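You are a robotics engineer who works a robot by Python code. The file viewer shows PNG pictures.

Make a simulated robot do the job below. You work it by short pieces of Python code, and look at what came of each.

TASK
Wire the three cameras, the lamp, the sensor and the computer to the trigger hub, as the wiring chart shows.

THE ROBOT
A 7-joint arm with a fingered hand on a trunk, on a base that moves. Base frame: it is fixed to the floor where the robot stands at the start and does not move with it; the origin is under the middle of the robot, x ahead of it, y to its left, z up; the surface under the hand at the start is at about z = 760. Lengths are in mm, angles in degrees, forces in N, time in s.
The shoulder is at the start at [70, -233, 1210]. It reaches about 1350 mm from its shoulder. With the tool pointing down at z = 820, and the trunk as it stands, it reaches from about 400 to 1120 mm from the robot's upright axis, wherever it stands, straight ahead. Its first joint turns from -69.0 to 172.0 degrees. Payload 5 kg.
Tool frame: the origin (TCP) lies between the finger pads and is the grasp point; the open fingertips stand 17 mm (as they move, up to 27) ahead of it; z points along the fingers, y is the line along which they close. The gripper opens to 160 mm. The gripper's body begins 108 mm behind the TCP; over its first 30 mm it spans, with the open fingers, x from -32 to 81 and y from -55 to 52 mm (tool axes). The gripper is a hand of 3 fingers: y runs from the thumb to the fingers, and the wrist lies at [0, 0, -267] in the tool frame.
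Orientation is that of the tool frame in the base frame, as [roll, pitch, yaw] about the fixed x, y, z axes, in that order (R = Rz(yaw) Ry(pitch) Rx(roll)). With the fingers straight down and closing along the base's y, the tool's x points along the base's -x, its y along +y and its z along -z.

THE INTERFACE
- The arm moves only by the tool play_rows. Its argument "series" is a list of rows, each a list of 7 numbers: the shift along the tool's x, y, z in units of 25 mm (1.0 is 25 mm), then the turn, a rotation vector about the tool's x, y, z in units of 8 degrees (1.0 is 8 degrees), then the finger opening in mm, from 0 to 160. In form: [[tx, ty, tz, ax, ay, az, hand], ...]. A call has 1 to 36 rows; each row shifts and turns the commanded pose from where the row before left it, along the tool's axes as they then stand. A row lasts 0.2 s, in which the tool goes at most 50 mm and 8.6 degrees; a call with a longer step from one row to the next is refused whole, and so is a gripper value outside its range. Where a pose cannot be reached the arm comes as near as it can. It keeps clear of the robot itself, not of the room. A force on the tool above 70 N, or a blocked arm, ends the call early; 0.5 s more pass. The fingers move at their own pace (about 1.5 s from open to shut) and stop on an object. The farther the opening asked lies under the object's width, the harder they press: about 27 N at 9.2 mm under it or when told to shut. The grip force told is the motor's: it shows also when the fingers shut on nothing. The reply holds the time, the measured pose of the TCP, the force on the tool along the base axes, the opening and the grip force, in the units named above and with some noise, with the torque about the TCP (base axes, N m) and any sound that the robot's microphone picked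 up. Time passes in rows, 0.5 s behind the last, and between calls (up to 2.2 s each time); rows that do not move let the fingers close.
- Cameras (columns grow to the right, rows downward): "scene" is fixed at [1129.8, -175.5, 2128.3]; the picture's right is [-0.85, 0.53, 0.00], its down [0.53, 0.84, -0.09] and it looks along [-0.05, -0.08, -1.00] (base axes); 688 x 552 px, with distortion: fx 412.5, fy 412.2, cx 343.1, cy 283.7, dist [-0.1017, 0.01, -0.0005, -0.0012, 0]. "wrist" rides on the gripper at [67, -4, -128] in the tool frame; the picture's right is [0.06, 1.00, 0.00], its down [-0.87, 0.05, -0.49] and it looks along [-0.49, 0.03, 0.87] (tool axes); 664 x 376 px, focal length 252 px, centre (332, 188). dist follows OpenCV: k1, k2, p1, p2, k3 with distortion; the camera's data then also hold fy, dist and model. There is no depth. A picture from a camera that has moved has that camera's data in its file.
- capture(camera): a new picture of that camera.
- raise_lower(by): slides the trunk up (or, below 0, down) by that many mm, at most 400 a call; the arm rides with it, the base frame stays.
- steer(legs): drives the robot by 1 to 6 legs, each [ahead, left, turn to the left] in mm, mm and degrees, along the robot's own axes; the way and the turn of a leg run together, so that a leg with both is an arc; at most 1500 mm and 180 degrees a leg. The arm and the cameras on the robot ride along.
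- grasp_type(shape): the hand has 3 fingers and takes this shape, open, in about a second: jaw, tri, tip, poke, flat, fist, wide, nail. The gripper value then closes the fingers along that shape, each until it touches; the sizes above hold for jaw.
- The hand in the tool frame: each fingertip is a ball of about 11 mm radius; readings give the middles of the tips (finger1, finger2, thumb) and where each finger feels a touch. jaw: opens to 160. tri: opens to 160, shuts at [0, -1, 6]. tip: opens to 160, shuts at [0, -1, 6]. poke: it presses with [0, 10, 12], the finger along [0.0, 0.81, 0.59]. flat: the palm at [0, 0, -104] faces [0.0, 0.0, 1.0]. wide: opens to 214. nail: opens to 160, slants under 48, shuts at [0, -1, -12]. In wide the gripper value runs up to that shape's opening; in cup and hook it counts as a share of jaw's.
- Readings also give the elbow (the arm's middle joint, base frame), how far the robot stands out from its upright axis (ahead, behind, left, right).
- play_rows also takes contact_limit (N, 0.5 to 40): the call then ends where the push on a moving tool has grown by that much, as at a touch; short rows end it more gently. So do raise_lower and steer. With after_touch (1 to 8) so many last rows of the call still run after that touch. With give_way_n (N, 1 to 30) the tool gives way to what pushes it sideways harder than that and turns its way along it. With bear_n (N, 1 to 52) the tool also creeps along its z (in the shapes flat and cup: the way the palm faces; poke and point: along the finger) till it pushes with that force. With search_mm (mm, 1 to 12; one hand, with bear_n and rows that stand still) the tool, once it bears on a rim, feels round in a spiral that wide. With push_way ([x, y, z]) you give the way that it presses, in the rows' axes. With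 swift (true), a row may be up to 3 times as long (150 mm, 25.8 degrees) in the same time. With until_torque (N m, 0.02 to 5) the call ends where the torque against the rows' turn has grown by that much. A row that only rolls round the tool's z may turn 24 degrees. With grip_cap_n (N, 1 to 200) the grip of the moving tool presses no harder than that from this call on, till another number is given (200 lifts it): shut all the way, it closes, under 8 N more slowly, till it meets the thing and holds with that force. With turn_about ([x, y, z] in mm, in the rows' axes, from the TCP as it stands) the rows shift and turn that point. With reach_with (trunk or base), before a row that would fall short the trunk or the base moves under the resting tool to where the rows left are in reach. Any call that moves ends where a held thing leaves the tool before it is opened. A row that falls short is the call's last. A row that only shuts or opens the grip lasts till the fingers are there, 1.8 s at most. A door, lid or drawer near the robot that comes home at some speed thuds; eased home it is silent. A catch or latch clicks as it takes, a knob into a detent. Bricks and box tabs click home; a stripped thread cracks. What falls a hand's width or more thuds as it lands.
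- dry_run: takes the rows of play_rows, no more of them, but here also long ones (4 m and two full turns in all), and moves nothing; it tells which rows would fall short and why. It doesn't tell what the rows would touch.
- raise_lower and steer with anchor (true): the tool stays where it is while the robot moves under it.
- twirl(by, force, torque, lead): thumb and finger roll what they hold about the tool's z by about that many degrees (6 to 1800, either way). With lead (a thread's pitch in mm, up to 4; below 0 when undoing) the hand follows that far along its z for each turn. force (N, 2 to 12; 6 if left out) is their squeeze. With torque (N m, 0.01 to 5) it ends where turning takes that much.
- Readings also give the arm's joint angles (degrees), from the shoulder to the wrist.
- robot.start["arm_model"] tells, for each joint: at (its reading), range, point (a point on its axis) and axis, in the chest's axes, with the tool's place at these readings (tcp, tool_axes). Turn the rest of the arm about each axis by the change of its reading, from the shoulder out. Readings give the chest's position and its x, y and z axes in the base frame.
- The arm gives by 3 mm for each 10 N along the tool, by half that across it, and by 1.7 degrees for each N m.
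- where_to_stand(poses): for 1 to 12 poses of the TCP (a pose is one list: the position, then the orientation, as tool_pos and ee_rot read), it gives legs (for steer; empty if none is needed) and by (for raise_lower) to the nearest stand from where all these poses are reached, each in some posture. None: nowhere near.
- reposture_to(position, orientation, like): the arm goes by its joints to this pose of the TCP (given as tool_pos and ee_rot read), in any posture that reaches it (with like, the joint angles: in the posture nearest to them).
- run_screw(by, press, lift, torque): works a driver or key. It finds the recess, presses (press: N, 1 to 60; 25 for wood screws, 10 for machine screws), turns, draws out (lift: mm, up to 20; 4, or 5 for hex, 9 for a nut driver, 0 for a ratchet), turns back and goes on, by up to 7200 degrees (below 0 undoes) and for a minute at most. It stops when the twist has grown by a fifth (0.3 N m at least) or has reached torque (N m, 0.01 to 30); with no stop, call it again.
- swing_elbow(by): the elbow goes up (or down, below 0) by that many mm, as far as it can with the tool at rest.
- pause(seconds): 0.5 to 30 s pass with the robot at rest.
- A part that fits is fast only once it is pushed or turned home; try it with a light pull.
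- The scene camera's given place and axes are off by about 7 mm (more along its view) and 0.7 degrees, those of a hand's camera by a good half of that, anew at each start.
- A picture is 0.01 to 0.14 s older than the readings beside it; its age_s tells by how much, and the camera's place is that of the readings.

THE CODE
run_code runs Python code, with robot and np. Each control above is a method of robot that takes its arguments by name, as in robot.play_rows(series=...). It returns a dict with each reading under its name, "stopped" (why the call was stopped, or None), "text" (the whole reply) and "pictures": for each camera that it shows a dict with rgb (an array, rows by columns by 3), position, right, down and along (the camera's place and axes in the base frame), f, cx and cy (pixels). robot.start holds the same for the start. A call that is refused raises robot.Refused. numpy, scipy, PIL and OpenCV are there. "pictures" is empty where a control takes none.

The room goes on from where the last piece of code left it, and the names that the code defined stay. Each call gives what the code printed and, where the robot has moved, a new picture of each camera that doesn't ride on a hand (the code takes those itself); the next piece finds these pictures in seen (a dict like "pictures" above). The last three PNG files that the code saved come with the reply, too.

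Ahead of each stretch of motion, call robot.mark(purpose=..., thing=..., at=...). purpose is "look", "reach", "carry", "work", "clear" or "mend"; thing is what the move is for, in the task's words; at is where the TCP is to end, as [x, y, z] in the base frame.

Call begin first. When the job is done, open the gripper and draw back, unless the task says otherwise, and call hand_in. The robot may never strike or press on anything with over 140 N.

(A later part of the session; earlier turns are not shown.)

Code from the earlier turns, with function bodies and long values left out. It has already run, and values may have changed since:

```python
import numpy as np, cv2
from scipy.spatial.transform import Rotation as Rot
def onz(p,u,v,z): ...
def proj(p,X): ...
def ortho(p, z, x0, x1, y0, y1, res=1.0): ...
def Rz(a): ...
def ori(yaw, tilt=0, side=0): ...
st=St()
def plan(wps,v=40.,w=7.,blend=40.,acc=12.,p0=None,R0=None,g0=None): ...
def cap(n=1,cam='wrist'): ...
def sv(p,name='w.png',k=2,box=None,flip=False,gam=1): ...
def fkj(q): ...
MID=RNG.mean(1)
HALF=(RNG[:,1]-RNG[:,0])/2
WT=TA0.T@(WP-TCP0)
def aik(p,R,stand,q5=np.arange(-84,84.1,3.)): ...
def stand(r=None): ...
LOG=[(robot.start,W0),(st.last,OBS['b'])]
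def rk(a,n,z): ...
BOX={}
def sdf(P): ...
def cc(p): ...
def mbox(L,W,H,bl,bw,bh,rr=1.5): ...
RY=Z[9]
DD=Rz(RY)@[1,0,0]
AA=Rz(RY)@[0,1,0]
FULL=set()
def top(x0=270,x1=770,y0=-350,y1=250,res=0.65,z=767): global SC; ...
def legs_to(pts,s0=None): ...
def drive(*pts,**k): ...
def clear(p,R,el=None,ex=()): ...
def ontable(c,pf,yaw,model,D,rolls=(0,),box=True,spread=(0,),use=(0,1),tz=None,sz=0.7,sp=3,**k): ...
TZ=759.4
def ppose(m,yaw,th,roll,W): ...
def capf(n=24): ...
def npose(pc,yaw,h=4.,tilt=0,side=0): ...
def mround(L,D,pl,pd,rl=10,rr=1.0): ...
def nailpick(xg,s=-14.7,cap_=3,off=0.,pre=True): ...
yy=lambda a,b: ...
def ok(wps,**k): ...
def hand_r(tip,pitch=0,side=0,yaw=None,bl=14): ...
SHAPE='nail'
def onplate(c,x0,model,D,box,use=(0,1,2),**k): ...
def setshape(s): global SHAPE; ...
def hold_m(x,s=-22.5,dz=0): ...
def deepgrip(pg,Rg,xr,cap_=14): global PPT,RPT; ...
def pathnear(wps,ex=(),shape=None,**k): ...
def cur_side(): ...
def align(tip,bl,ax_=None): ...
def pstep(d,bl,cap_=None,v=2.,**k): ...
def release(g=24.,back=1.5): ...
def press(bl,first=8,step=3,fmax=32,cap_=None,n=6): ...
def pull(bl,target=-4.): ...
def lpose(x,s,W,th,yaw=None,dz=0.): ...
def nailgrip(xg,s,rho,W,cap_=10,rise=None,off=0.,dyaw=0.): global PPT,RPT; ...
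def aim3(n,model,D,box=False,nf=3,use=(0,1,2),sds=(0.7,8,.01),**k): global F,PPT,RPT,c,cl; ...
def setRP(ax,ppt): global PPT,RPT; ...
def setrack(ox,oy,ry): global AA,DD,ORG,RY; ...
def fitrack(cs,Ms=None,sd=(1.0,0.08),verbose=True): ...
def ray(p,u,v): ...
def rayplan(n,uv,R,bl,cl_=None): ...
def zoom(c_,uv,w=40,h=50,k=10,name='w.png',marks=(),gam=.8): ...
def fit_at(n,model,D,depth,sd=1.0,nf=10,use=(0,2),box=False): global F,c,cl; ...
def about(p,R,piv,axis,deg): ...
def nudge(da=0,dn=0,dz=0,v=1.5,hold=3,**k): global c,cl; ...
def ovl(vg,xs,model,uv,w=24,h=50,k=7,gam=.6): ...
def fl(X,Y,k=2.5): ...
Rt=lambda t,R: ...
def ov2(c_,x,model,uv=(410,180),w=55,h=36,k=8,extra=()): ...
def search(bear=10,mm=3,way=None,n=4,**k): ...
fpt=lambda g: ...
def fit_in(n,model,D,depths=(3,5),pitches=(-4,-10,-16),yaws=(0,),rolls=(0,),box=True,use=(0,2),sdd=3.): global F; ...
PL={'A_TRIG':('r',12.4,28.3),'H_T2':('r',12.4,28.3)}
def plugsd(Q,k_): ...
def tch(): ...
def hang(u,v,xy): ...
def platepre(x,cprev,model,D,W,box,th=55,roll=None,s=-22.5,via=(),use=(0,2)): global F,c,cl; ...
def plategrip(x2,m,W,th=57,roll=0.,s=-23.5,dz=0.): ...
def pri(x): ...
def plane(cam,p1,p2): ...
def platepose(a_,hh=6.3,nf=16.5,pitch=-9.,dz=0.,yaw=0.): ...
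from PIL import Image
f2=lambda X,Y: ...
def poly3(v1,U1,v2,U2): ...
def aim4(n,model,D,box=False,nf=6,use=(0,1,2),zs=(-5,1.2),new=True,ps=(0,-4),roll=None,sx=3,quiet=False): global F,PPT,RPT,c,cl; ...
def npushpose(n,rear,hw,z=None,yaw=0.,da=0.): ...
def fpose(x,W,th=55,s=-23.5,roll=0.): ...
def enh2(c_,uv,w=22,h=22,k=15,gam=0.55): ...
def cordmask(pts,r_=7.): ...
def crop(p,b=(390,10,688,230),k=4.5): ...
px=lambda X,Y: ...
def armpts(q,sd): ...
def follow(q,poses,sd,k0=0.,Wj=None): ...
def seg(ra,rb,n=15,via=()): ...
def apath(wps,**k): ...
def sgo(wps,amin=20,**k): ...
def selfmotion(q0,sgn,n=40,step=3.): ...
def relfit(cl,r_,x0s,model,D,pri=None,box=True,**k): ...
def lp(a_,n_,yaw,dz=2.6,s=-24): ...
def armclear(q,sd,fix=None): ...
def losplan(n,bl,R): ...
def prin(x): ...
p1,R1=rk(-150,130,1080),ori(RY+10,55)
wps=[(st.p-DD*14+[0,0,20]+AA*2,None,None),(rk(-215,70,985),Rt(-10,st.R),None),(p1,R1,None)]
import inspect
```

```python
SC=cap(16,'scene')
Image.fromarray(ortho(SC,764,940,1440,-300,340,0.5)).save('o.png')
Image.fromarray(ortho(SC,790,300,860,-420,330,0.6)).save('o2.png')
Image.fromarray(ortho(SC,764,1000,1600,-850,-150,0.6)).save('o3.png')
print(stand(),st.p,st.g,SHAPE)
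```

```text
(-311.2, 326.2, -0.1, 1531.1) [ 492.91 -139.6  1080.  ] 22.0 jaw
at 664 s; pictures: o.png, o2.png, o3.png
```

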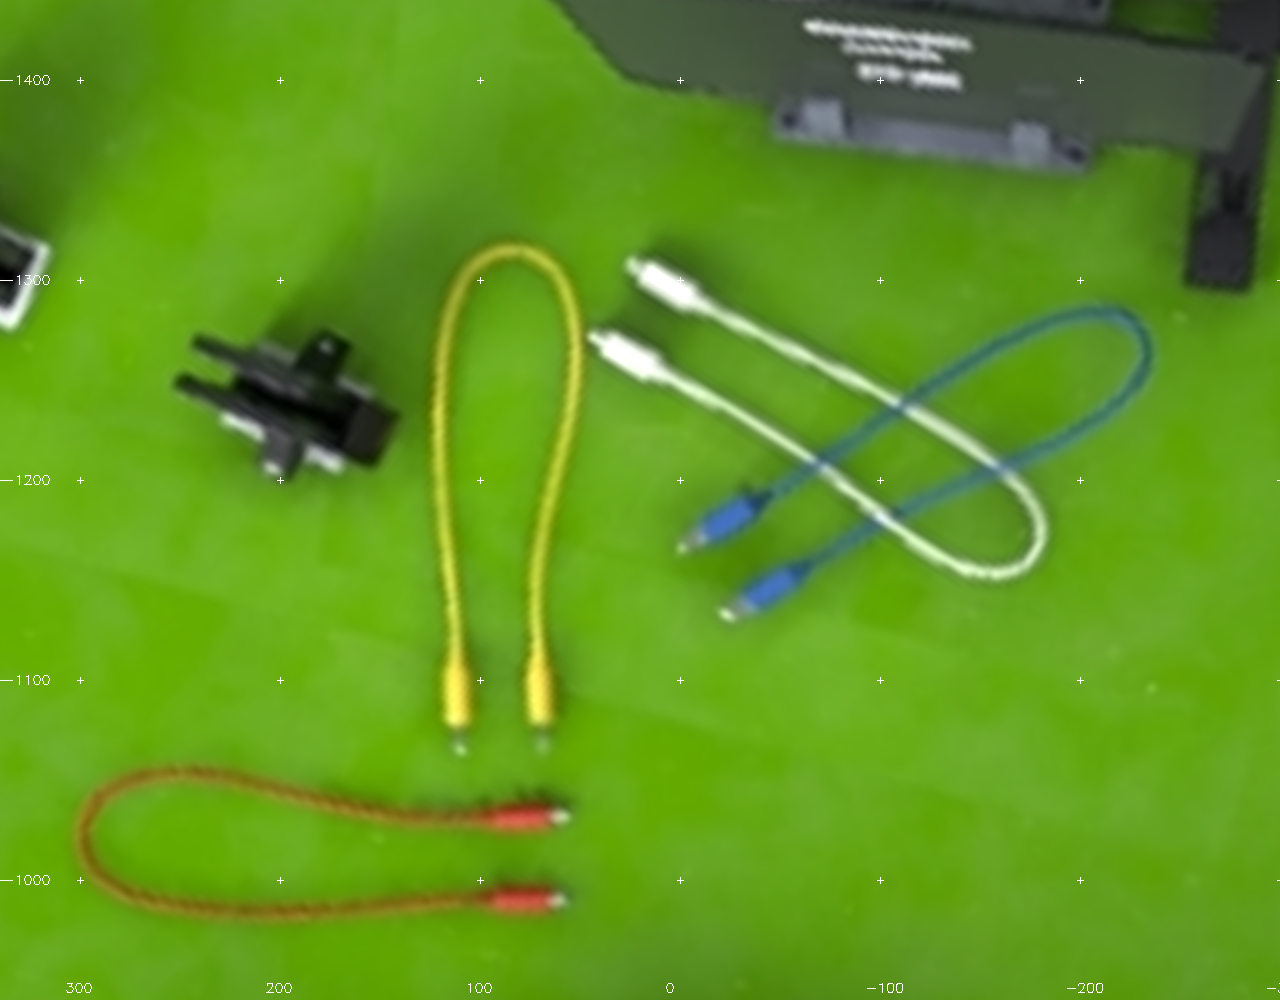

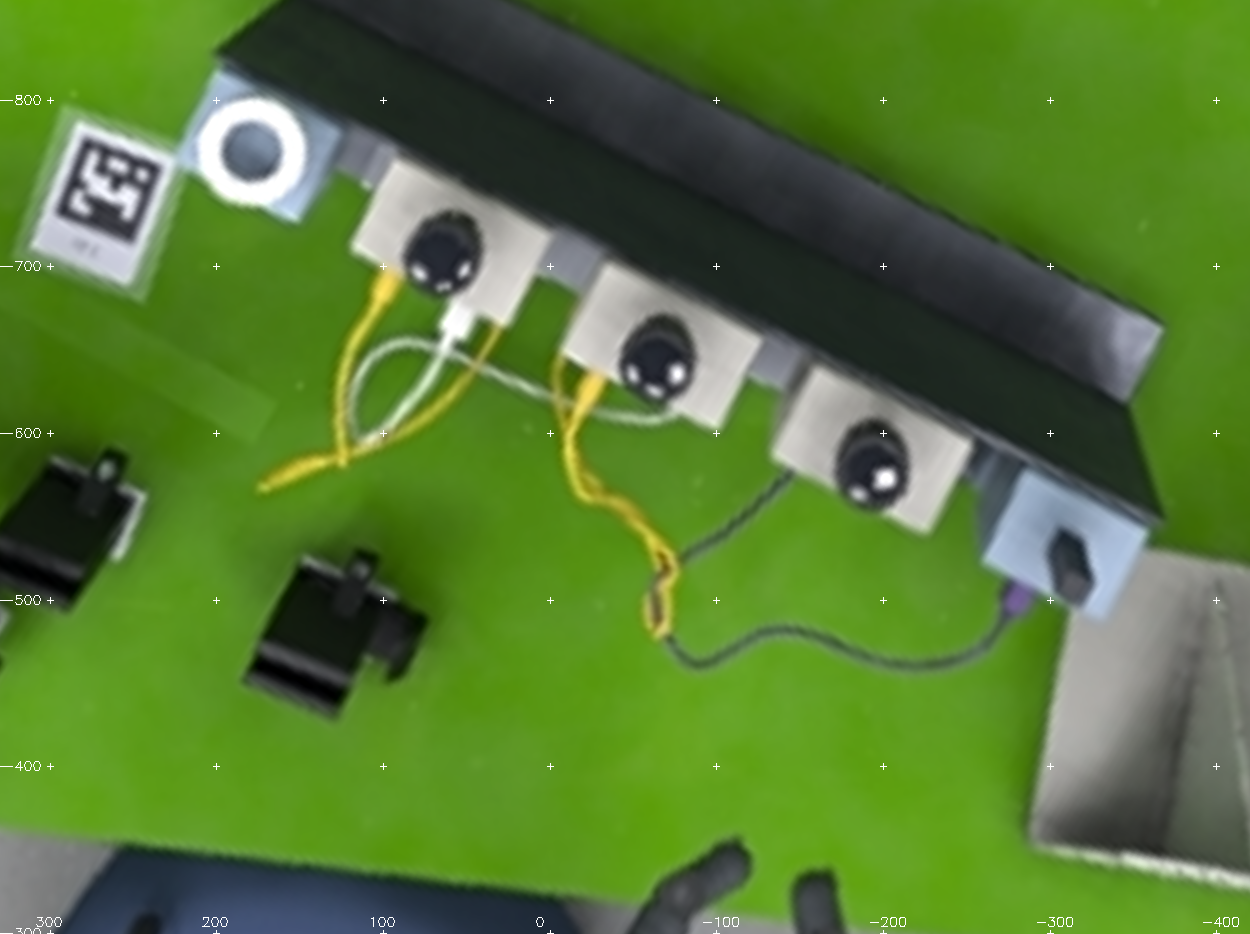

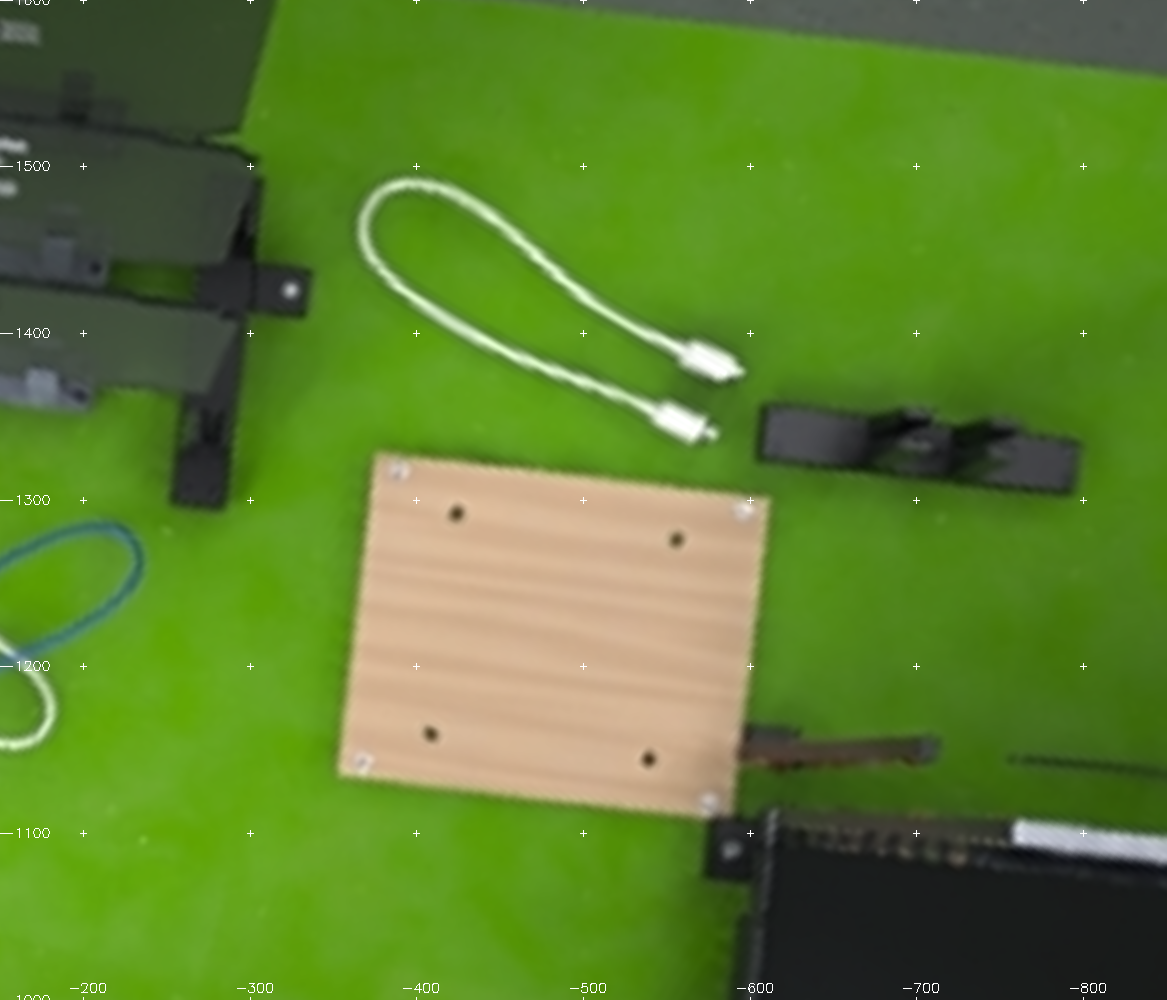

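```python
print(st.last['text'])
def pose6(p,R): return list(map(float,p))+list(map(float,Rot.from_matrix(R).as_euler('xyz',degrees=True)))
for nm,(p,R) in {'w3 vertical':(np.array([1350,-550,775]),ori(-113,0)),'w3 vertical2':(np.array([1350,-550,775]),ori(67,0)),'w3 B1':ppose([1355,-537,773],-113,55,0,12.4)[:2],'w3 B1 front':ppose([1350,-550,773],67,55,0,12.4)[:2],
   'w2 near':ppose([1258,17,773],62,55,0,12.4)[:2],'w2 far':ppose([1296,-1,773],62,55,0,12.4)[:2],'blue1':ppose([1184,-29,773],122,55,0,14)[:2],'blue2':ppose([1152,-51,773],122,55,0,14)[:2]}.items():
    try: r=robot.where_to_stand(poses=[pose6(p,R)]);print(nm,r['text'][:300])
    except Exception as e: print(nm,e)
print(MID,HALF,WT)
```

```text
time_s: 663.8
tool_pos: [493.2, -138.8, 1077.3]
ee_rot: [-179.5, 55.0, 163.7]
wrist_force: [-0.2, 0.0, 0.9]
moment: [-0.02, 0.01, -0.04]
width: 22.1
finger_force: 0.1
shape: jaw
fingertips: [[15.2, 22.2, 6.3], [-15.0, 21.5, 6.2], [-0.4, -21.3, 4.6]]
joint angles: [1.8, 30.6, 1.1, 117.9, -16.4, -66.7, -42.4]
elbow: [-187.4, -190.7, 1051.9]
joints allow a turn about the tool's z of: [100.0, -190.0]
trunk travel left (down, up): [-922.0, 18.0]
robot x, y, heading: [-311.2, 326.2, -0.1]
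stands out: [839.0, 280.0, 280.0, 614.0]
chest position: [-306.1, 319.8, 1531.1]
chest axes: [[1.0, 0.001, -0.0026], [-0.0009, 1.0, 0.0045], [0.0026, -0.0045, 1.0]]
w3 vertical legs: [[600.0, -450.0, 0.0]]
by: -400.0
w3 vertical2 legs: [[600.0, -450.0, 0.0]]
by: -400.0
w3 B1 legs: None
by: None
w3 B1 front legs: [[600.0, -450.0, 0.0]]
by: -400.0
w2 near legs: [[600.0, -225.0, 0.0]]
by: -300.0
w2 far legs: [[600.0, -225.0, 0.0], [0.0, 0.0, 15.0]]
by: -300.0
blue1 legs: [[600.0, -225.0, 0.0], [0.0, 0.0, 15.0]]
by: -300.0
blue2 legs: [[600.0, -225.0, 0.0], [0.0, 0.0, 15.0]]
by: -300.0
[52. 62.  0. 73.  0.  0.  0.] [118.  85. 147.  71.  84. 115. 172.] [  -0.01   -0.03 -266.72]
at 664 s; pictures: scene
```

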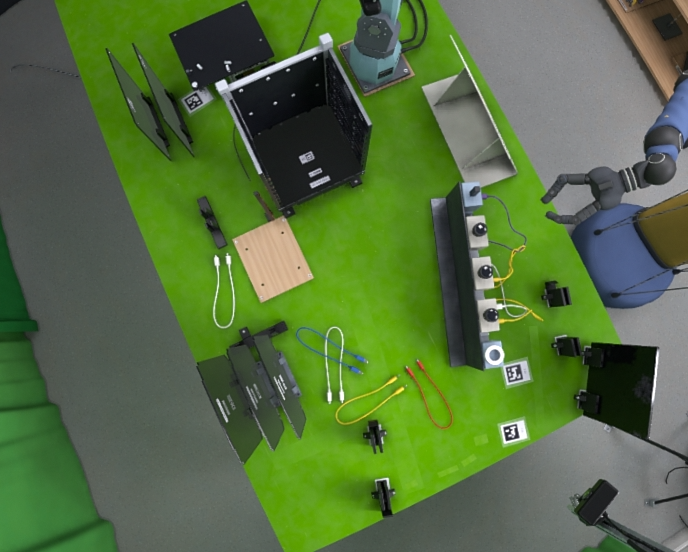

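```python
print(len(LOG))
pics={}
for k,v in list(globals().items()):
    if isinstance(v,dict) and 'rgb' in v and 'position' in v: pics[k]=v
for i,e in enumerate(LOG):
    try: pics['LOG%d'%i]=e[1]
    except: pass
for k,v in pics.items():
    if v['position'][0]<330: print(k,np.round(v['position']),np.round(v['along'],2))
print([k for k in robot.start]); print(robot.start['text'][:1500])
Image.fromarray(crop(SC,(540,100,688,400),4)).save('o.png')
sv(robot.start['pictures']['scene'],'o2.png',1.6)
c=capf(6);sv(c,'w.png',2,flip=True)
```

```text
118
C1 [ 194. -647. 1162.] [ 0.62  0.33 -0.72]
['stopped', 'text', 'time_s', 'tool_pos', 'ee_rot', 'wrist_force', 'moment', 'width', 'finger_force', 'shape', 'fingertips', 'joint angles', 'elbow', 'trunk travel left (down, up)', 'robot x, y, heading', 'stands out', 'chest position', 'chest axes', 'pictures', 'arm_model']
time_s: 0.0
tool_pos: [618.9, -314.8, 1146.8]
ee_rot: [179.9, -0.1, 180.0]
wrist_force: [-0.3, -0.1, -0.5]
moment: [-0.02, -0.01, 0.0]
width: 160.0
finger_force: 0.1
shape: jaw
fingertips: [[15.4, 90.3, 6.8], [-15.0, 89.5, 6.8], [-0.1, -92.1, 5.2]]
joint angles: [-19.4, 144.5, 29.1, 120.8, -57.3, 40.1, 67.0]
elbow: [255.1, -544.3, 1638.7]
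trunk travel left (down, up): [-600.0, 340.0]
robot x, y, heading: [2.3, -3.3, -0.0]
stands out: [683.0, 280.0, 280.0, 648.0]
chest position: [3.2, -5.2, 1209.7]
chest axes: [[1.0, 0.0, -0.0031], [0.0, 1.0, 0.0041], [0.0031, -0.0041, 1.0]]
at 664 s; pictures: o.png, o2.png, w.png
```

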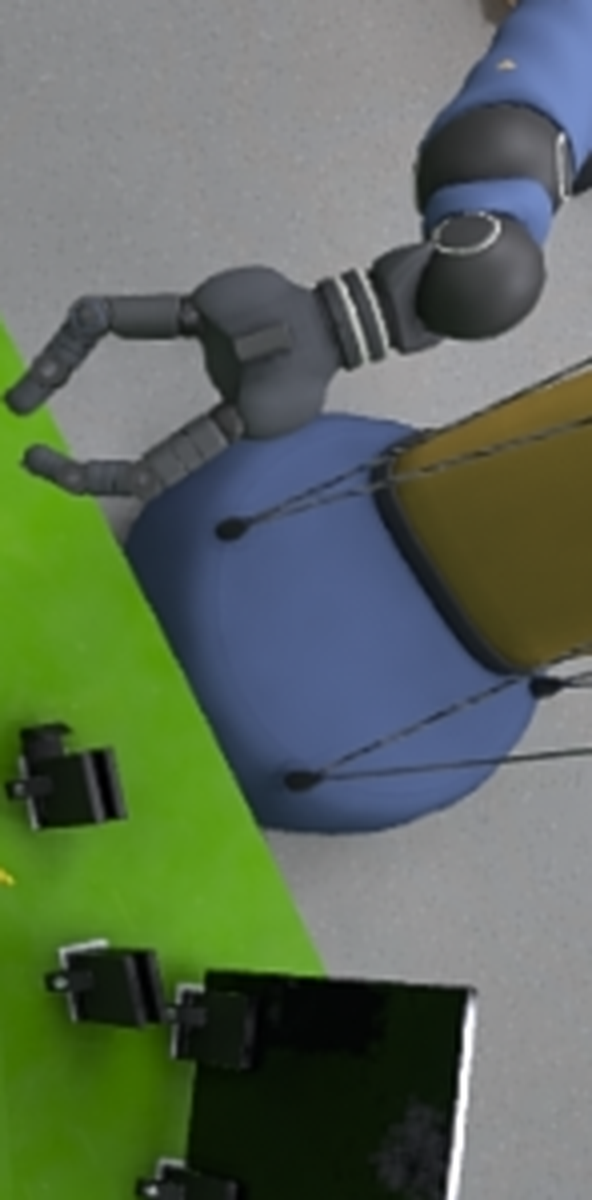

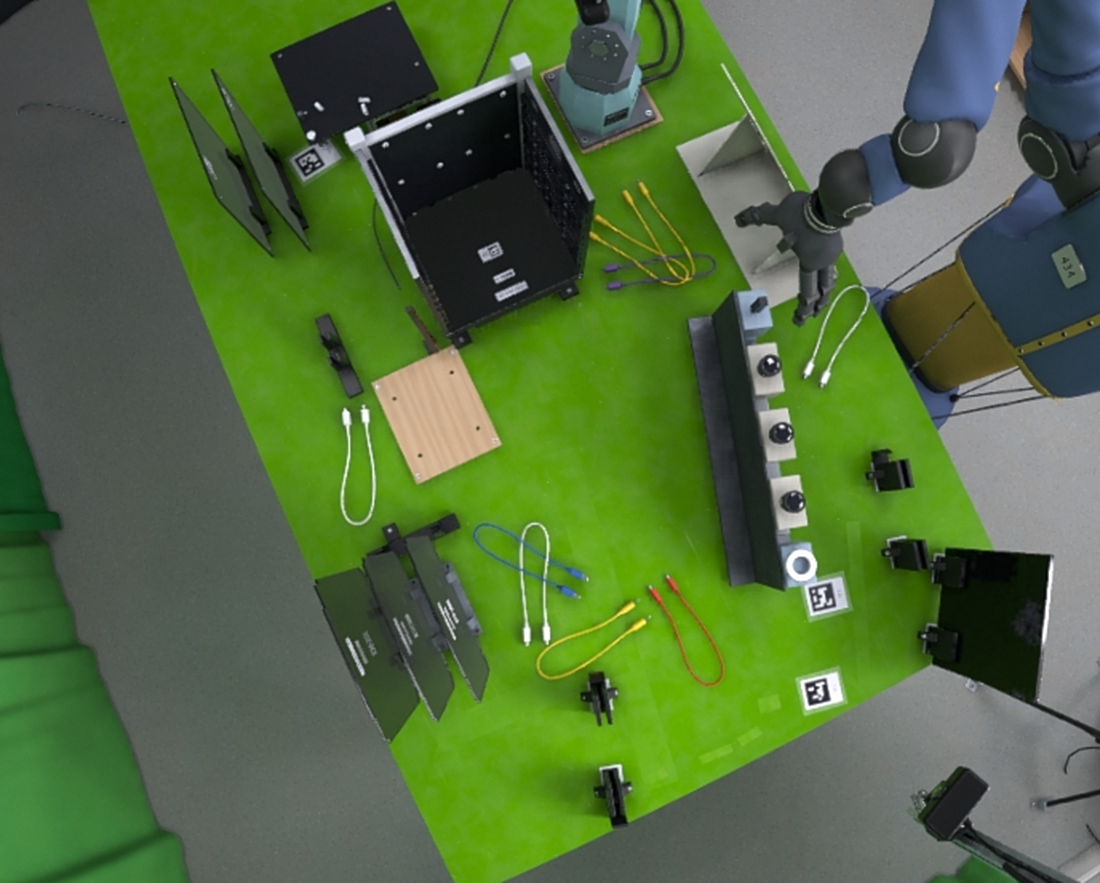

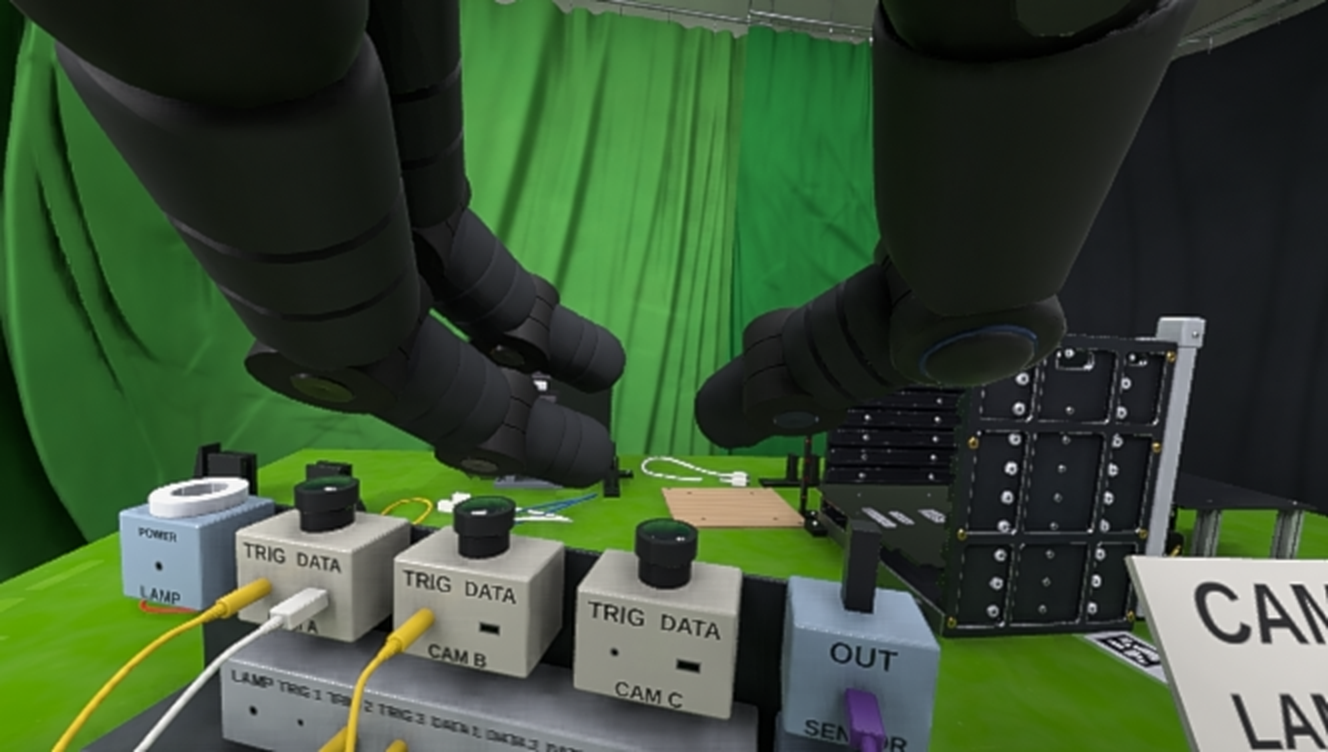

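```python
def fullclear(q,sd,ex=()):
    pts,pw=armpts(q[:7],sd);t=np.linspace(0,1,12)[:,None]
    P_=np.vstack([pts[1]*(1-t)+pts[3]*t,pts[3]*(1-t)+pts[4]*t,pts[4]*(1-t[::3])+pts[5]*t[::3],pts[5]]);r_=np.r_[np.linspace(70,60,12),np.linspace(58,48,12),np.full(5,46)]
    o={n:(d-r_).min()-(12 if n=='chart' else 0) for n,d in sdf(P_).items() if n not in ex};o['table']=(P_[:,2]-r_-TZ)[P_[:,0]>250].min();n=min(o,key=o.get);return round(float(o[n])),n
def standsearch(poses,ys,hs,zs,gap=290,n=8,amin=25):
    res=[]
    for y in ys:
      x=305+0.115*y-gap
      for h in hs:
        for z in zs:
            sd=(x,y,h,z);ms=[]
            for p,R in poses:
                o=aik(p,R,sd,np.arange(-84,84.1,8.));b=None
                for q in o[:14]:
                    c_=fullclear(q,sd)
                    if c_[0]>=amin: b=(q,c_);break
                if b is None: ms=None;break
                ms.append(b)
            if ms: res.append((min(b[0][7] for b in ms),np.round(sd).tolist(),[(b[0][:7].round().tolist(),b[1]) for b in ms]))
    res.sort(key=lambda a:-a[0])
    for r_ in res[:n]:print(round(r_[0],1),r_[1],r_[2])
    return res
for hd in(-55,-65,-75,-85,-100):
    p,R,_=ppose([1353,-541,773.3],hd,55,0,12.4);print('heading',hd,'wrist',(p+R@WT).round(),clear(p,R))
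    standsearch([(p,R)],ys=(-350,-250,-150,-50,50),hs=(45,60,75,90),zs=(1130,1180,1230,1280),n=3)
```

```text
heading -55 wrist [1214. -371.  935.] (103, 'plates')
38.9 [-14.0, -250.0, 60.0, 1180.0] [([75.0, 43.0, 105.0, 41.0, 28.0, 19.0, -132.0], (47, 'chart'))]
38.3 [-2.0, -150.0, 60.0, 1180.0] [([72.0, 48.0, 106.0, 41.0, 28.0, 14.0, -134.0], (52, 'lens-124'))]
36.9 [-14.0, -250.0, 75.0, 1180.0] [([60.0, 60.0, 107.0, 39.0, 36.0, 11.0, -122.0], (29, 'lens-124'))]
heading -65 wrist [1245. -350.  935.] (65, 'plates')
31.9 [-2.0, -150.0, 60.0, 1130.0] [([80.0, 52.0, 108.0, 34.0, 28.0, 31.0, -133.0], (39, 'lens-124'))]
31.9 [-14.0, -250.0, 75.0, 1130.0] [([76.0, 65.0, 113.0, 34.0, 28.0, 33.0, -133.0], (40, 'lens-124'))]
29.3 [-2.0, -150.0, 75.0, 1130.0] [([70.0, 70.0, 118.0, 32.0, 28.0, 28.0, -134.0], (42, 'lens-124'))]
heading -75 wrist [1280. -334.  935.] (27, 'plates')
15.0 [-2.0, -150.0, 60.0, 1130.0] [([79.0, 59.0, 132.0, 19.0, 4.0, 53.0, -153.0], (30, 'plates'))]
1.7 [-2.0, -150.0, 75.0, 1130.0] [([14.0, 79.0, 14.0, 4.0, -12.0, -62.0, 34.0], (27, 'lens-124'))]
heading -85 wrist [1317. -324.  935.] (-5, 'plates')
heading -100 wrist [1375. -323.  935.] (-18, 'plates')
at 664 s; pictures: none, as the robot has not moved
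```

```python
c=capf(30);vg=cc(c)
uv=proj(vg,[[1130,-354,TZ],[1110,-588,TZ],[1325,-375,TZ],[1300,-610,TZ],[1300,-270,TZ]]);print(uv)
u0=uv.mean(0)
im=zoom(vg,u0,w=60,h=30,k=11,name=None,marks=uv,gam=.8);im2=zoom(vg,u0,w=60,h=30,k=11,name=None,gam=.8)
Image.fromarray(np.vstack([im,im2])).save('w.png')
C=[k for k,v in pics.items() if 'dist' not in v]
for k in C:
    v=pics[k];X=np.array([1120,-450,TZ]);d=X-v['position']
    if d@v['along']>0:
        u=proj(v,X)[0]
        if 0<u[0]<664 and 0<u[1]<376 and np.linalg.norm(d)<640: print(k,np.linalg.norm(d).round(),u.round(),np.round(v['position']))
```

```text
[[324.08 110.55]
 [258.76 111.6 ]
 [332.68 130.08]
 [277.98 129.81]
 [356.99 127.14]]
cgrp 624.0 [601. 262.] [ 577. -416. 1065.]
LOG46 625.0 [598. 263.] [ 576. -414. 1064.]
at 664 s; pictures: w.png
```

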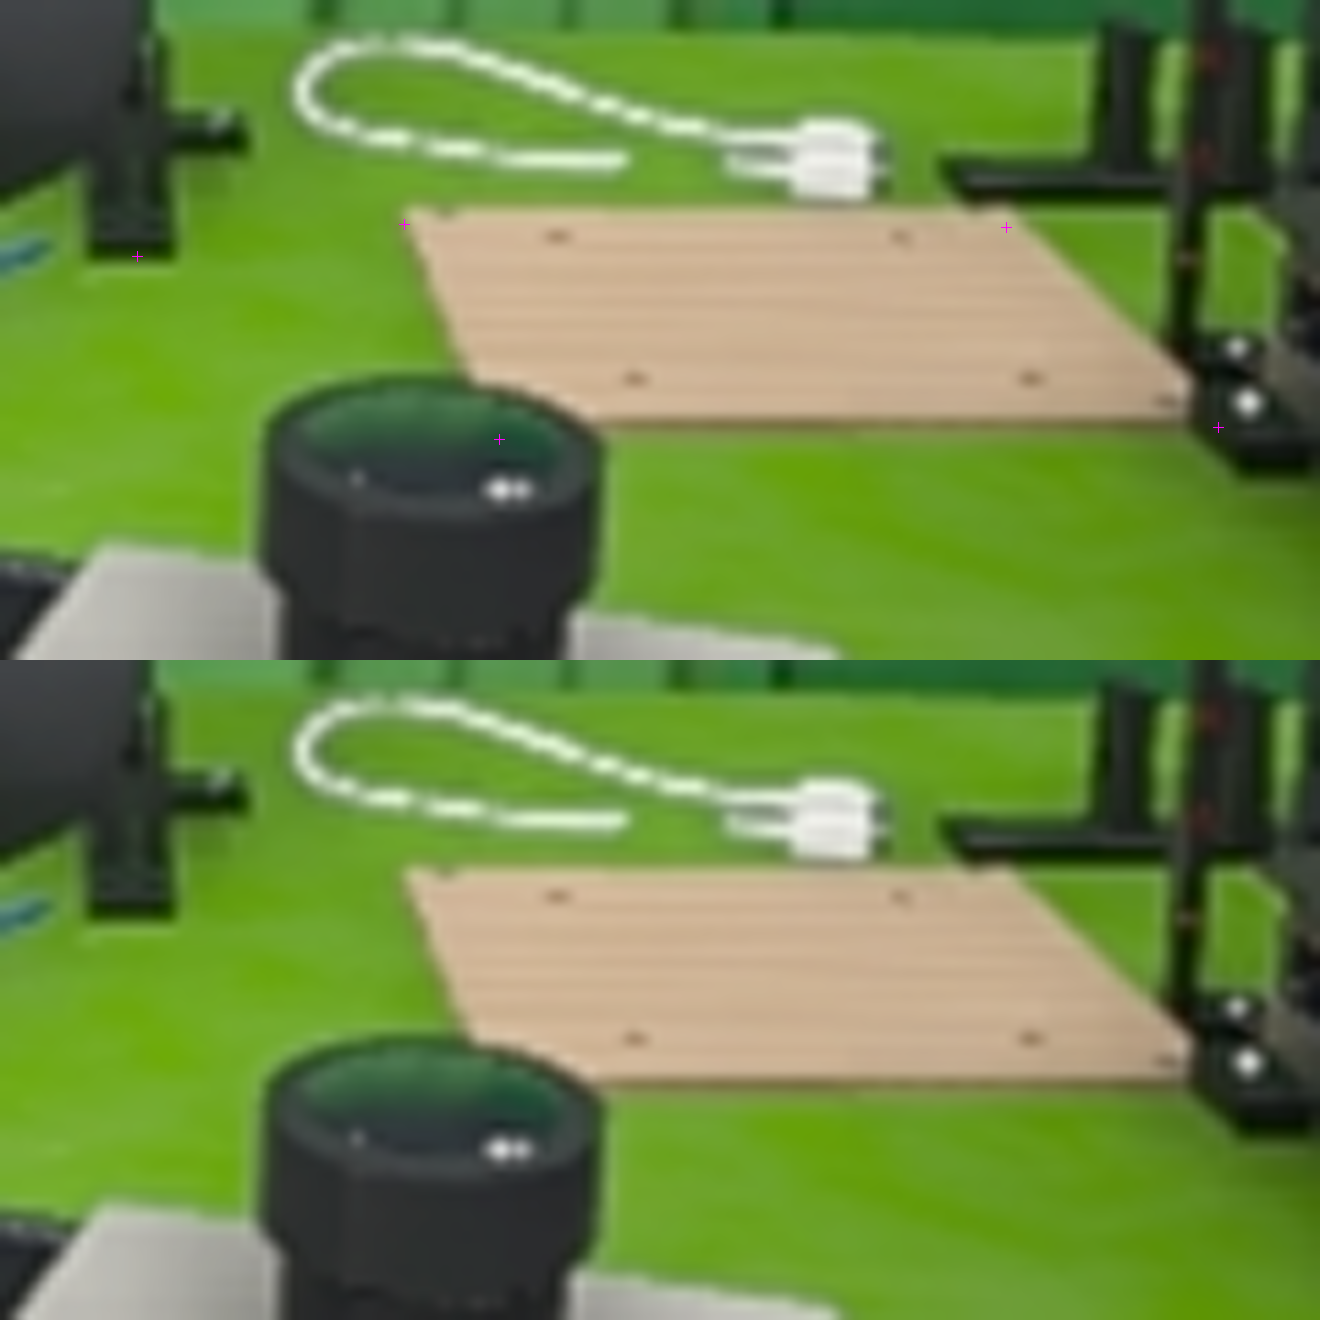

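```python
pb=np.array([1183,-28,762.]);Rb=ori(122,0)
q0=np.array(st.last['joint angles']);sd0=stand()
def carried(p,R,s0,s1):
    Q=Rz(s1[2]-s0[2]);return Q@(p-np.array([s0[0],s0[1],s0[3]]))+np.array([s1[0],s1[1],s1[3]]),Q@R
def simpath(q,p,R,wps,sd,**k):
    ps=[(p,R)]+[(a,b) for a,b,g in plan(wps,p0=p,R0=R,g0=0,**k)];qs=follow(q,ps,sd)
    m=[(HALF-np.abs(x-MID)) for x in qs];i=int(np.argmin([x.min() for x in m]))
    err=np.linalg.norm(fkj(qs[-1])[0]-Rz(sd[2]).T@(ps[-1][0]-[sd[0],sd[1],sd[3]]))
    return round(float(m[i].min())),int(m[i].argmin())+1,min(fullclear(x,sd) for x in qs),qs[-1].round(),round(float(err))
for nm,R_ in(('122',ori(122,0)),('-58',ori(-58,0))):
    print(nm);standsearch([(pb,R_),(pb+[0,0,120],R_)],ys=(-50,50,150,250),hs=(30,45,60),zs=(1250,1330,1410,1490),n=6)
for sd in[(21,50,45,1400),(32,150,45,1400),(32,150,60,1400),(32,150,45,1330),(32,150,45,1480)]:
    p,R=carried(st.p,st.R,sd0,sd[:3]+(sd0[3],))
    for R_ in(ori(122,0),ori(-58,0)):
        print(sd,p.round(),simpath(q0,p+[0,0,sd[3]-sd0[3]],R,[(pb+[-60,20,260],R_,0),(pb,R_,0)],sd))
```

```text
122
36.2 [44.0, 250.0, 60.0, 1250.0] [([-22.0, 102.0, -33.0, 58.0, -44.0, 36.0, -80.0], (140, 'plates')), ([-11.0, 111.0, -45.0, 63.0, -44.0, 42.0, -78.0], (158, 'plates'))]
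32.7 [44.0, 250.0, 60.0, 1410.0] [([60.0, 82.0, -114.0, 43.0, -44.0, 33.0, -85.0], (140, 'plates')), ([-33.0, 99.0, -22.0, 55.0, -44.0, 35.0, -81.0], (158, 'plates'))]
32.0 [44.0, 250.0, 60.0, 1490.0] [([21.0, 43.0, 66.0, 35.0, 28.0, -81.0, 107.0], (90, 'lens240')), ([61.0, 85.0, -107.0, 45.0, -52.0, 29.0, -91.0], (158, 'plates'))]
25.3 [32.0, 150.0, 60.0, 1250.0] [([-41.0, 105.0, -13.0, 60.0, -44.0, 35.0, -73.0], (140, 'plates')), ([-24.0, 113.0, -31.0, 65.0, -44.0, 41.0, -71.0], (158, 'plates'))]
24.0 [21.0, 50.0, 45.0, 1490.0] [([42.0, 30.0, 32.0, 30.0, 12.0, -80.0, 139.0], (101, 'lens124')), ([45.0, 30.0, 25.0, 38.0, 52.0, -91.0, 103.0], (141, 'lens124'))]
24.0 [9.0, -50.0, 60.0, 1490.0] [([33.0, 36.0, 45.0, 34.0, 12.0, -81.0, 141.0], (92, 'lens0')), ([40.0, 38.0, 36.0, 37.0, 60.0, -91.0, 98.0], (145, 'lens124'))]
-58
36.2 [44.0, 250.0, 60.0, 1250.0] [([-22.0, 102.0, -33.0, 58.0, -44.0, 36.0, 100.0], (140, 'plates')), ([-11.0, 111.0, -45.0, 63.0, -44.0, 42.0, 102.0], (158, 'plates'))]
32.7 [44.0, 250.0, 60.0, 1410.0] [([60.0, 82.0, -114.0, 43.0, -44.0, 33.0, 95.0], (140, 'plates')), ([-33.0, 99.0, -22.0, 55.0, -44.0, 35.0, 99.0], (158, 'plates'))]
32.0 [44.0, 250.0, 60.0, 1490.0] [([12.0, 46.0, 67.0, 35.0, -28.0, -81.0, -19.0], (81, 'lens124')), ([61.0, 85.0, -107.0, 45.0, -52.0, 29.0, 89.0], (158, 'plates'))]
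25.3 [32.0, 150.0, 60.0, 1250.0] [([-41.0, 105.0, -13.0, 60.0, -44.0, 35.0, 107.0], (140, 'plates')), ([-24.0, 113.0, -31.0, 65.0, -44.0, 41.0, 109.0], (158, 'plates'))]
24.0 [21.0, 50.0, 45.0, 1490.0] [([40.0, 31.0, 31.0, 31.0, -4.0, -80.0, -26.0], (103, 'lens0')), ([41.0, 35.0, 34.0, 38.0, -52.0, -91.0, 17.0], (142, 'lens0'))]
24.0 [9.0, -50.0, 60.0, 1490.0] [([31.0, 37.0, 44.0, 35.0, -4.0, -82.0, -23.0], (89, 'lens0')), ([33.0, 44.0, 47.0, 37.0, -60.0, -91.0, 28.0], (146, 'lens0'))]
(21, 50, 45, 1400) [ 919.  291. 1080.] (-37, 5, (-25, 'lens-124'), array([  51.,   46.,   -7.,   20.,  -74.,  -55., -132.]), 11)
(21, 50, 45, 1400) [ 919.  291. 1080.] (-8, 6, (-7, 'holder1'), array([ 36.,  30.,  36.,  48., -18., -94., -15.]), 11)
(32, 150, 45, 1400) [ 930.  391. 1080.] (-35, 5, (-4, 'lens-124'), array([  45.,   51.,   -3.,   23.,  -77.,  -52., -132.]), 11)
(32, 150, 45, 1400) [ 930.  391. 1080.] (-10, 6, (-36, 'holder1'), array([ 32.,  33.,  43.,  50., -24., -95., -16.]), 11)
(32, 150, 60, 1400) [ 837.  615. 1080.] (-33, 5, (-30, 'holder1'), array([  15.,   63.,   22.,   30.,  -81.,  -45., -128.]), 11)
(32, 150, 60, 1400) [ 837.  615. 1080.] (-13, 6, (-37, 'holder1'), array([ 19.,  39.,  67.,  53., -30., -97., -14.]), 11)
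(32, 150, 45, 1330) [ 930.  391. 1080.] (-43, 5, (-37, 'lens0'), array([  46.,   53.,    2.,   28.,  -88.,  -58., -124.]), 11)
(32, 150, 45, 1330) [ 930.  391. 1080.] (-15, 6, (-72, 'holder1'), array([  34.,   32.,   46.,   56.,  -27., -103.,  -14.]), 11)
(32, 150, 45, 1480) [ 930.  391. 1080.] (-26, 5, (50, 'lens-124'), array([  49.,   48.,   -8.,    9.,  -61.,  -48., -149.]), 11)
(32, 150, 45, 1480) [ 930.  391. 1080.] (-3, 6, (23, 'holder1'), array([ 32.,  34.,  39.,  40., -19., -85., -18.]), 11)
at 664 s; pictures: none, as the robot has not moved
```

```python
Rb=ori(-58,0)
for y in(-100,0,100,200):
  for h in(40,50,60,70):
    for z in(1440,1490,1531):
        sd=(305+.115*y-290,y,h,z);o=aik(pb,Rb,sd,np.arange(-84,84.1,6.));o=[q for q in o if q[5]<0 and abs(q[6])<110 and fullclear(q,sd)[0]>40]
        if o and o[0][7]>18: print(np.round(sd),round(o[0][7]),o[0][:7].round(),fullclear(o[0],sd),carried(st.p,st.R,sd0,sd[:3]+(sd0[3],))[0].round())
```

```text
[   4. -100.   50. 1440.] 29 [ 44.  30.  28.  31.   0. -83. -22.] (81, 'lens0') [ 877.  218. 1080.]
[   4. -100.   60. 1440.] 31 [ 34.  40.  40.  35. -30. -84.   4.] (73, 'lens0') [ 808.  365. 1080.]
[   4. -100.   60. 1490.] 28 [ 36.  37.  40.  30.   0. -80. -24.] (108, 'lens0') [ 808.  365. 1080.]
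[   4. -100.   70. 1440.] 32 [ 22.  46.  55.  35. -42. -83.  13.] (75, 'lens0') [ 715.  498. 1080.]
[   4. -100.   70. 1490.] 33 [ 25.  41.  55.  35.   0. -82. -27.] (89, 'lens0') [ 715.  498. 1080.]
[   4. -100.   70. 1531.] 22 [ 27.  44.  53.  24.   0. -74. -27.] (140, 'plates') [ 715.  498. 1080.]
[  15.    0.   40. 1440.] 30 [ 46.  26.  23.  32.   0. -83. -26.] (77, 'lens0') [ 930.  162. 1080.]
[  15.    0.   50. 1440.] 31 [ 37.  37.  33.  34. -36. -84.   6.] (73, 'lens0') [ 888.  318. 1080.]
[  15.    0.   50. 1490.] 30 [ 38.  33.  34.  32.   0. -81. -28.] (99, 'lens0') [ 888.  318. 1080.]
[  15.    0.   60. 1440.] 32 [ 27.  44.  47.  35. -48. -83.  15.] (70, 'lens0') [ 820.  465. 1080.]
[  15.    0.   60. 1490.] 33 [ 27.  40.  47.  35. -24. -81.  -7.] (89, 'lens0') [ 820.  465. 1080.]
[  15.    0.   60. 1531.] 27 [ 30.  39.  47.  29.   0. -77. -30.] (123, 'lens124') [ 820.  465. 1080.]
[  15.    0.   70. 1440.] 30 [ 14.  49.  63.  35. -54. -82.  19.] (72, 'lens0') [ 727.  598. 1080.]
[  15.    0.   70. 1490.] 34 [ 15.  45.  64.  36. -30. -81.  -4.] (87, 'lens0') [ 727.  598. 1080.]
[  15.    0.   70. 1531.] 30 [ 19.  43.  63.  32.   0. -78. -33.] (109, 'lens124') [ 727.  598. 1080.]
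[  26.  100.   40. 1440.] 31 [ 41.  32.  27.  34. -30. -84.  -3.] (71, 'lens0') [ 942.  262. 1080.]
[  26.  100.   40. 1490.] 27 [ 43.  29.  28.  29.   0. -79. -32.] (105, 'lens124') [ 942.  262. 1080.]
[  26.  100.   50. 1440.] 32 [ 32.  41.  39.  35. -48. -83.  12.] (73, 'lens0') [ 900.  418. 1080.]
[  26.  100.   50. 1490.] 33 [ 31.  36.  41.  36. -18. -82. -17.] (86, 'lens124') [ 900.  418. 1080.]
[  26.  100.   50. 1531.] 26 [ 34.  36.  40.  28.   0. -76. -34.] (121, 'lens124') [ 900.  418. 1080.]
[  26.  100.   60. 1440.] 30 [ 20.  46.  55.  36. -54. -83.  15.] (69, 'lens0') [ 831.  565. 1080.]
[  26.  100.   60. 1490.] 33 [ 20.  42.  56.  37. -30. -82.  -8.] (83, 'lens124') [ 831.  565. 1080.]
[  26.  100.   60. 1531.] 31 [ 24.  40.  56.  33.   0. -79. -36.] (103, 'lens124') [ 831.  565. 1080.]
[  26.  100.   70. 1440.] 30 [  7.  49.  74.  37. -54. -84.  12.] (66, 'lens124') [ 738.  698. 1080.]
[  26.  100.   70. 1490.] 34 [  7.  46.  72.  36. -36. -81.  -4.] (86, 'lens124') [ 738.  698. 1080.]
[  26.  100.   70. 1531.] 32 [ 13.  43.  72.  34.   0. -79. -39.] (98, 'lens124') [ 738.  698. 1080.]
[  38.  200.   40. 1440.] 31 [ 37.  36.  33.  35. -36. -84.  -4.] (70, 'lens124') [ 953.  362. 1080.]
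[  38.  200.   40. 1490.] 30 [ 38.  32.  34.  32.   0. -81. -38.] (89, 'lens124') [ 953.  362. 1080.]
[  38.  200.   50. 1440.] 32 [ 27.  43.  47.  36. -48. -83.   6.] (66, 'lens124') [ 911.  518. 1080.]
[  38.  200.   50. 1490.] 33 [ 27.  40.  47.  35. -24. -82. -17.] (81, 'lens124') [ 911.  518. 1080.]
[  38.  200.   50. 1531.] 27 [ 30.  39.  47.  29.   0. -77. -40.] (111, 'lens124') [ 911.  518. 1080.]
[  38.  200.   60. 1440.] 30 [ 14.  48.  63.  36. -54. -82.   9.] (66, 'lens124') [ 843.  665. 1080.]
[  38.  200.   60. 1490.] 33 [ 15.  44.  64.  36. -30. -82. -14.] (78, 'lens124') [ 843.  665. 1080.]
[  38.  200.   60. 1531.] 31 [ 19.  42.  63.  33.   0. -78. -43.] (101, 'lens124') [ 843.  665. 1080.]
[  38.  200.   70. 1440.] 30 [  1.  49.  84.  38. -48. -85.   0.] (55, 'lens124') [ 750.  798. 1080.]
[  38.  200.   70. 1490.] 33 [  2.  47.  81.  35. -30. -81. -16.] (80, 'lens124') [ 750.  798. 1080.]
[  38.  200.   70. 1531.] 30 [  7.  46.  80.  32.   0. -78. -45.] (105, 'lens124') [ 750.  798. 1080.]
at 664 s; pictures: none, as the robot has not moved
```

```python
def drivepath(pts,s0=None):
    s=np.array(stand() if s0 is None else s0,float);out=[]
    for L in legs_to(pts,s):
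        for i in range(20):
            d=L[2]/20;v=Rz(s[2]+d/2)@[L[0]/20,L[1]/20,0];s=s+[v[0],v[1],d,0];out.append(s.copy())
    return out
def drivecheck(pts,q=None,p=None,R=None,s0=None):
    q=np.array(st.last['joint angles']) if q is None else q;p=st.p if p is None else p;R=st.R if R is None else R;s0=stand() if s0 is None else s0
    S=drivepath(pts,s0);a=min(fullclear(q,s) for s in S);h=min(clear(*carried(p,R,s0,s)) for s in S)
    print('arm',a,'hand',h,'table gap',round(min(305+.115*s[1]-s[0] for s in S)/1.0066-280),'end',S[-1].round(),carried(p,R,s0,S[-1])[0].round())
    return [carried(p,R,s0,s)[0] for s in S]
drivecheck([(20,50,52)]);drivecheck([(-130,170,30),(20,50,52)]);drivecheck([(-160,170,40),(20,50,52)]);
```

```text
arm (53, 'chart') hand (140, 'lens124') table gap 9 end [  20.   50.   52. 1531.] [ 882.  398. 1080.]
arm (62, 'chart') hand (145, 'lens240') table gap 9 end [  20.   50.   52. 1531.] [ 882.  398. 1080.]
arm (76, 'chart') hand (156, 'panel') table gap 9 end [  20.   50.   52. 1531.] [ 882.  398. 1080.]
at 664 s; pictures: none, as the robot has not moved
```

```python
robot.mark(purpose='reach',thing='blue lead',at=[1183,-28,762])
t0=st.last['time_s'];r=drive((14,50,52));print('took',r['time_s']-t0)
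pl=np.array([1125,-45,950.]);Rl=ori(-58,0)
wps=[(np.array([1050,120,1060.]),Rl,40),(pl,Rl,40)]
print(ok(wps),apath(wps),r['joint angles'])
```

```text
t 667.6 pos [878.5, 397.6, 1076.4] rot [-179.7, 55.0, -144.4] F [0.1, 0.3, 0.5] M [0.01, 0.02, -0.04] w 22.2 gf 0.1 stop None
[14.0, 55.9, 51.9]
took 3.800000000000068
23 clear (178, 'lens240') | would fall short: row 15, 16 (row 15: joint 6 at its end (1 is at the shoulder); short by 21.0 mm and 7.0 degrees; another posture of the arm reaches the last pose; with reach_with the robot looks for a place from which the rows a
False ((82, 'holder1'), -6, array([  26.,   28.,   50.,   69.,  -12., -107.,  -24.])) [1.8, 30.6, 1.2, 117.9, -16.5, -66.7, -42.4]
at 668 s; pictures: scene
```

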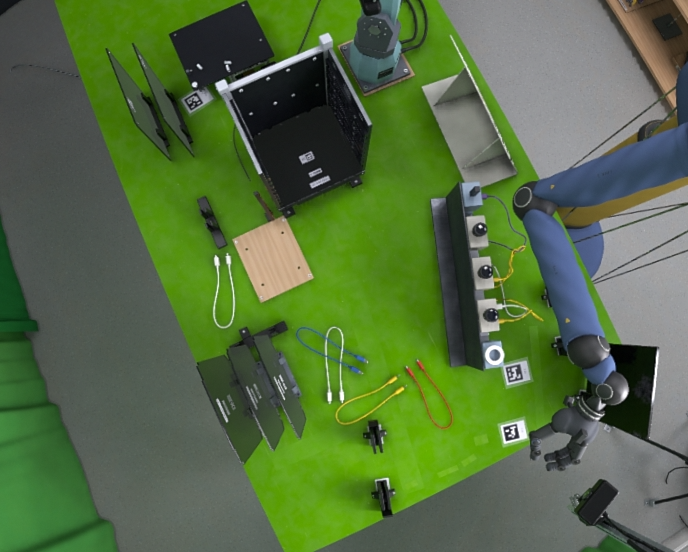

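```python
pl=np.array([1160,-20,870.]);Rl=ori(-58,0)
wps=[(np.array([1080,110,985.]),ori(-40,18),130),(pl,Rl,110)]
print(ok(wps),apath(wps))
if ok(wps):
    setshape('nail');r=sgo(wps,hold=1);print(r['joint angles'],r['elbow'])
    c=capf(10);LOG.append((st.last,c));sv(c,'w.png',2,flip=True)
```

```text
20 clear (141, 'lens240') | every row is in reach
True ((70, 'lens0'), 10, array([ 28.,  30.,  44.,  55.,  -5., -96., -27.]))
20 clear (141, 'lens240') | every row is in reach
20 clear (141, 'lens240') | every row is in reach
arm ((69, 'lens0'), 10, array([ 28.,  30.,  44.,  55.,  -5., -96., -27.]))
t 673.8 pos [1160.0, -21.6, 872.7] rot [-179.8, 0.3, 122.3] F [-0.9, 0.4, -1.1] M [0.03, -0.02, 0.0] w 110.2 gf 0.0 stop None
[27.8, 30.2, 43.7, 56.3, -4.2, -96.1, -27.5] [633.0, -29.7, 1126.5]
at 674 s; pictures: scene, w.png
```

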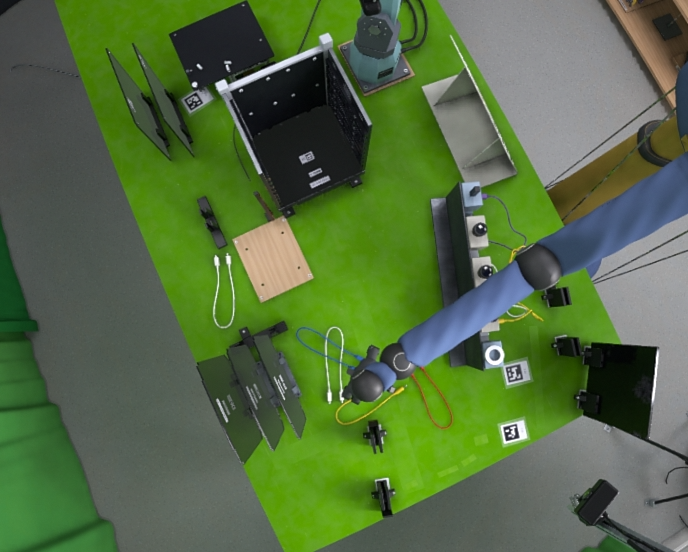

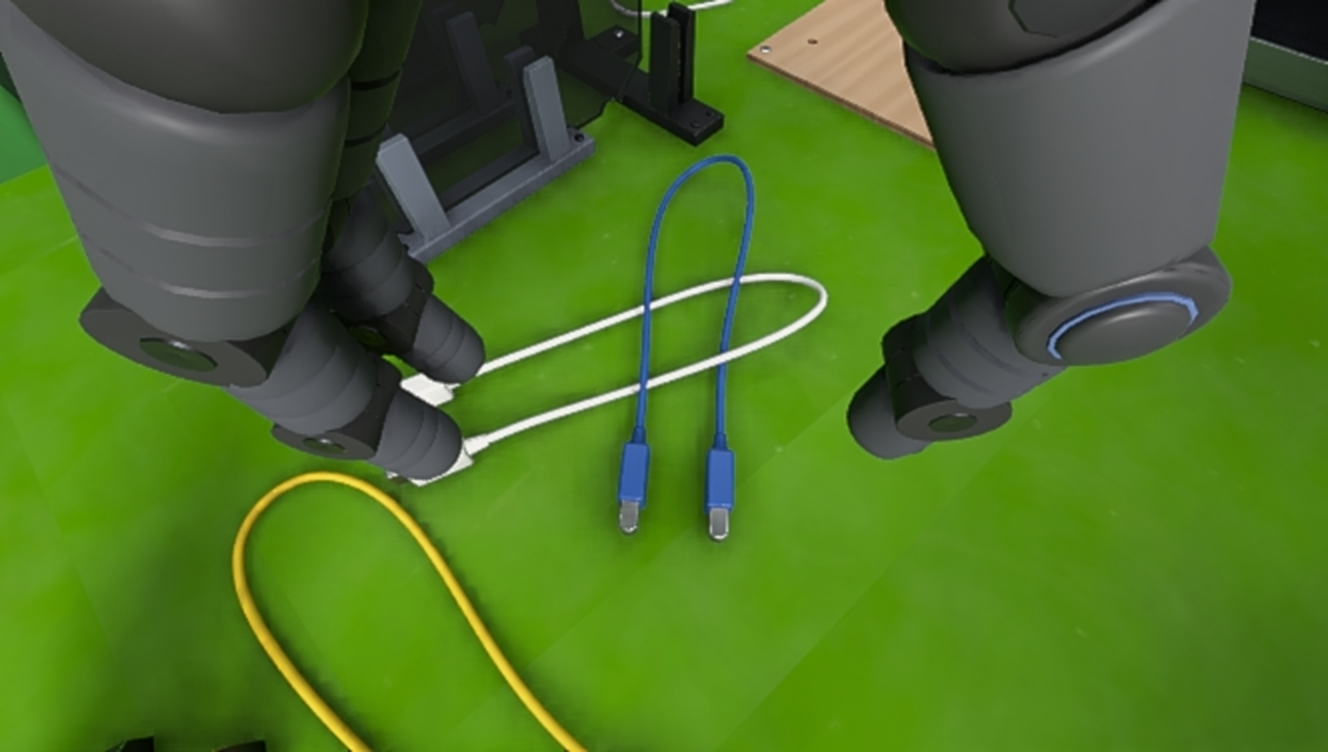

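```python
vg=cc(c)
Image.fromarray(zoom(vg,f2(675,470),w=42,h=44,k=12,name=None)).save('w.png')
MB=mbox(28,16,12.4,13,11.6,8.2);DB=np.array([28,16,12.4,13,11.6,8.2])
for X,Y in((631,500),(719,508)):
    pf=onz(vg,*f2(X,Y),TZ+16);print(pf,onz(vg,*f2(X,Y+32),TZ+12))
pf=onz(vg,*f2(631,500),TZ+16)
F=ontable(c,pf,122,MB,DB,rolls=(90,),use=(0,1,2))
```

```text
[1168.08  -13.31  775.4 ] [1160.13   -2.67  771.4 ]
[1133.83  -33.65  775.4 ] [1126.39  -22.8   771.4 ]
sc 75 [1169.43  -14.21  766.75  119.63    5.72   84.16] sd [0.15 0.17 0.64 0.23 1.55 0.56] ran [ 263.83 -419.67  766.75]
at 674 s; pictures: w.png, f.png
```

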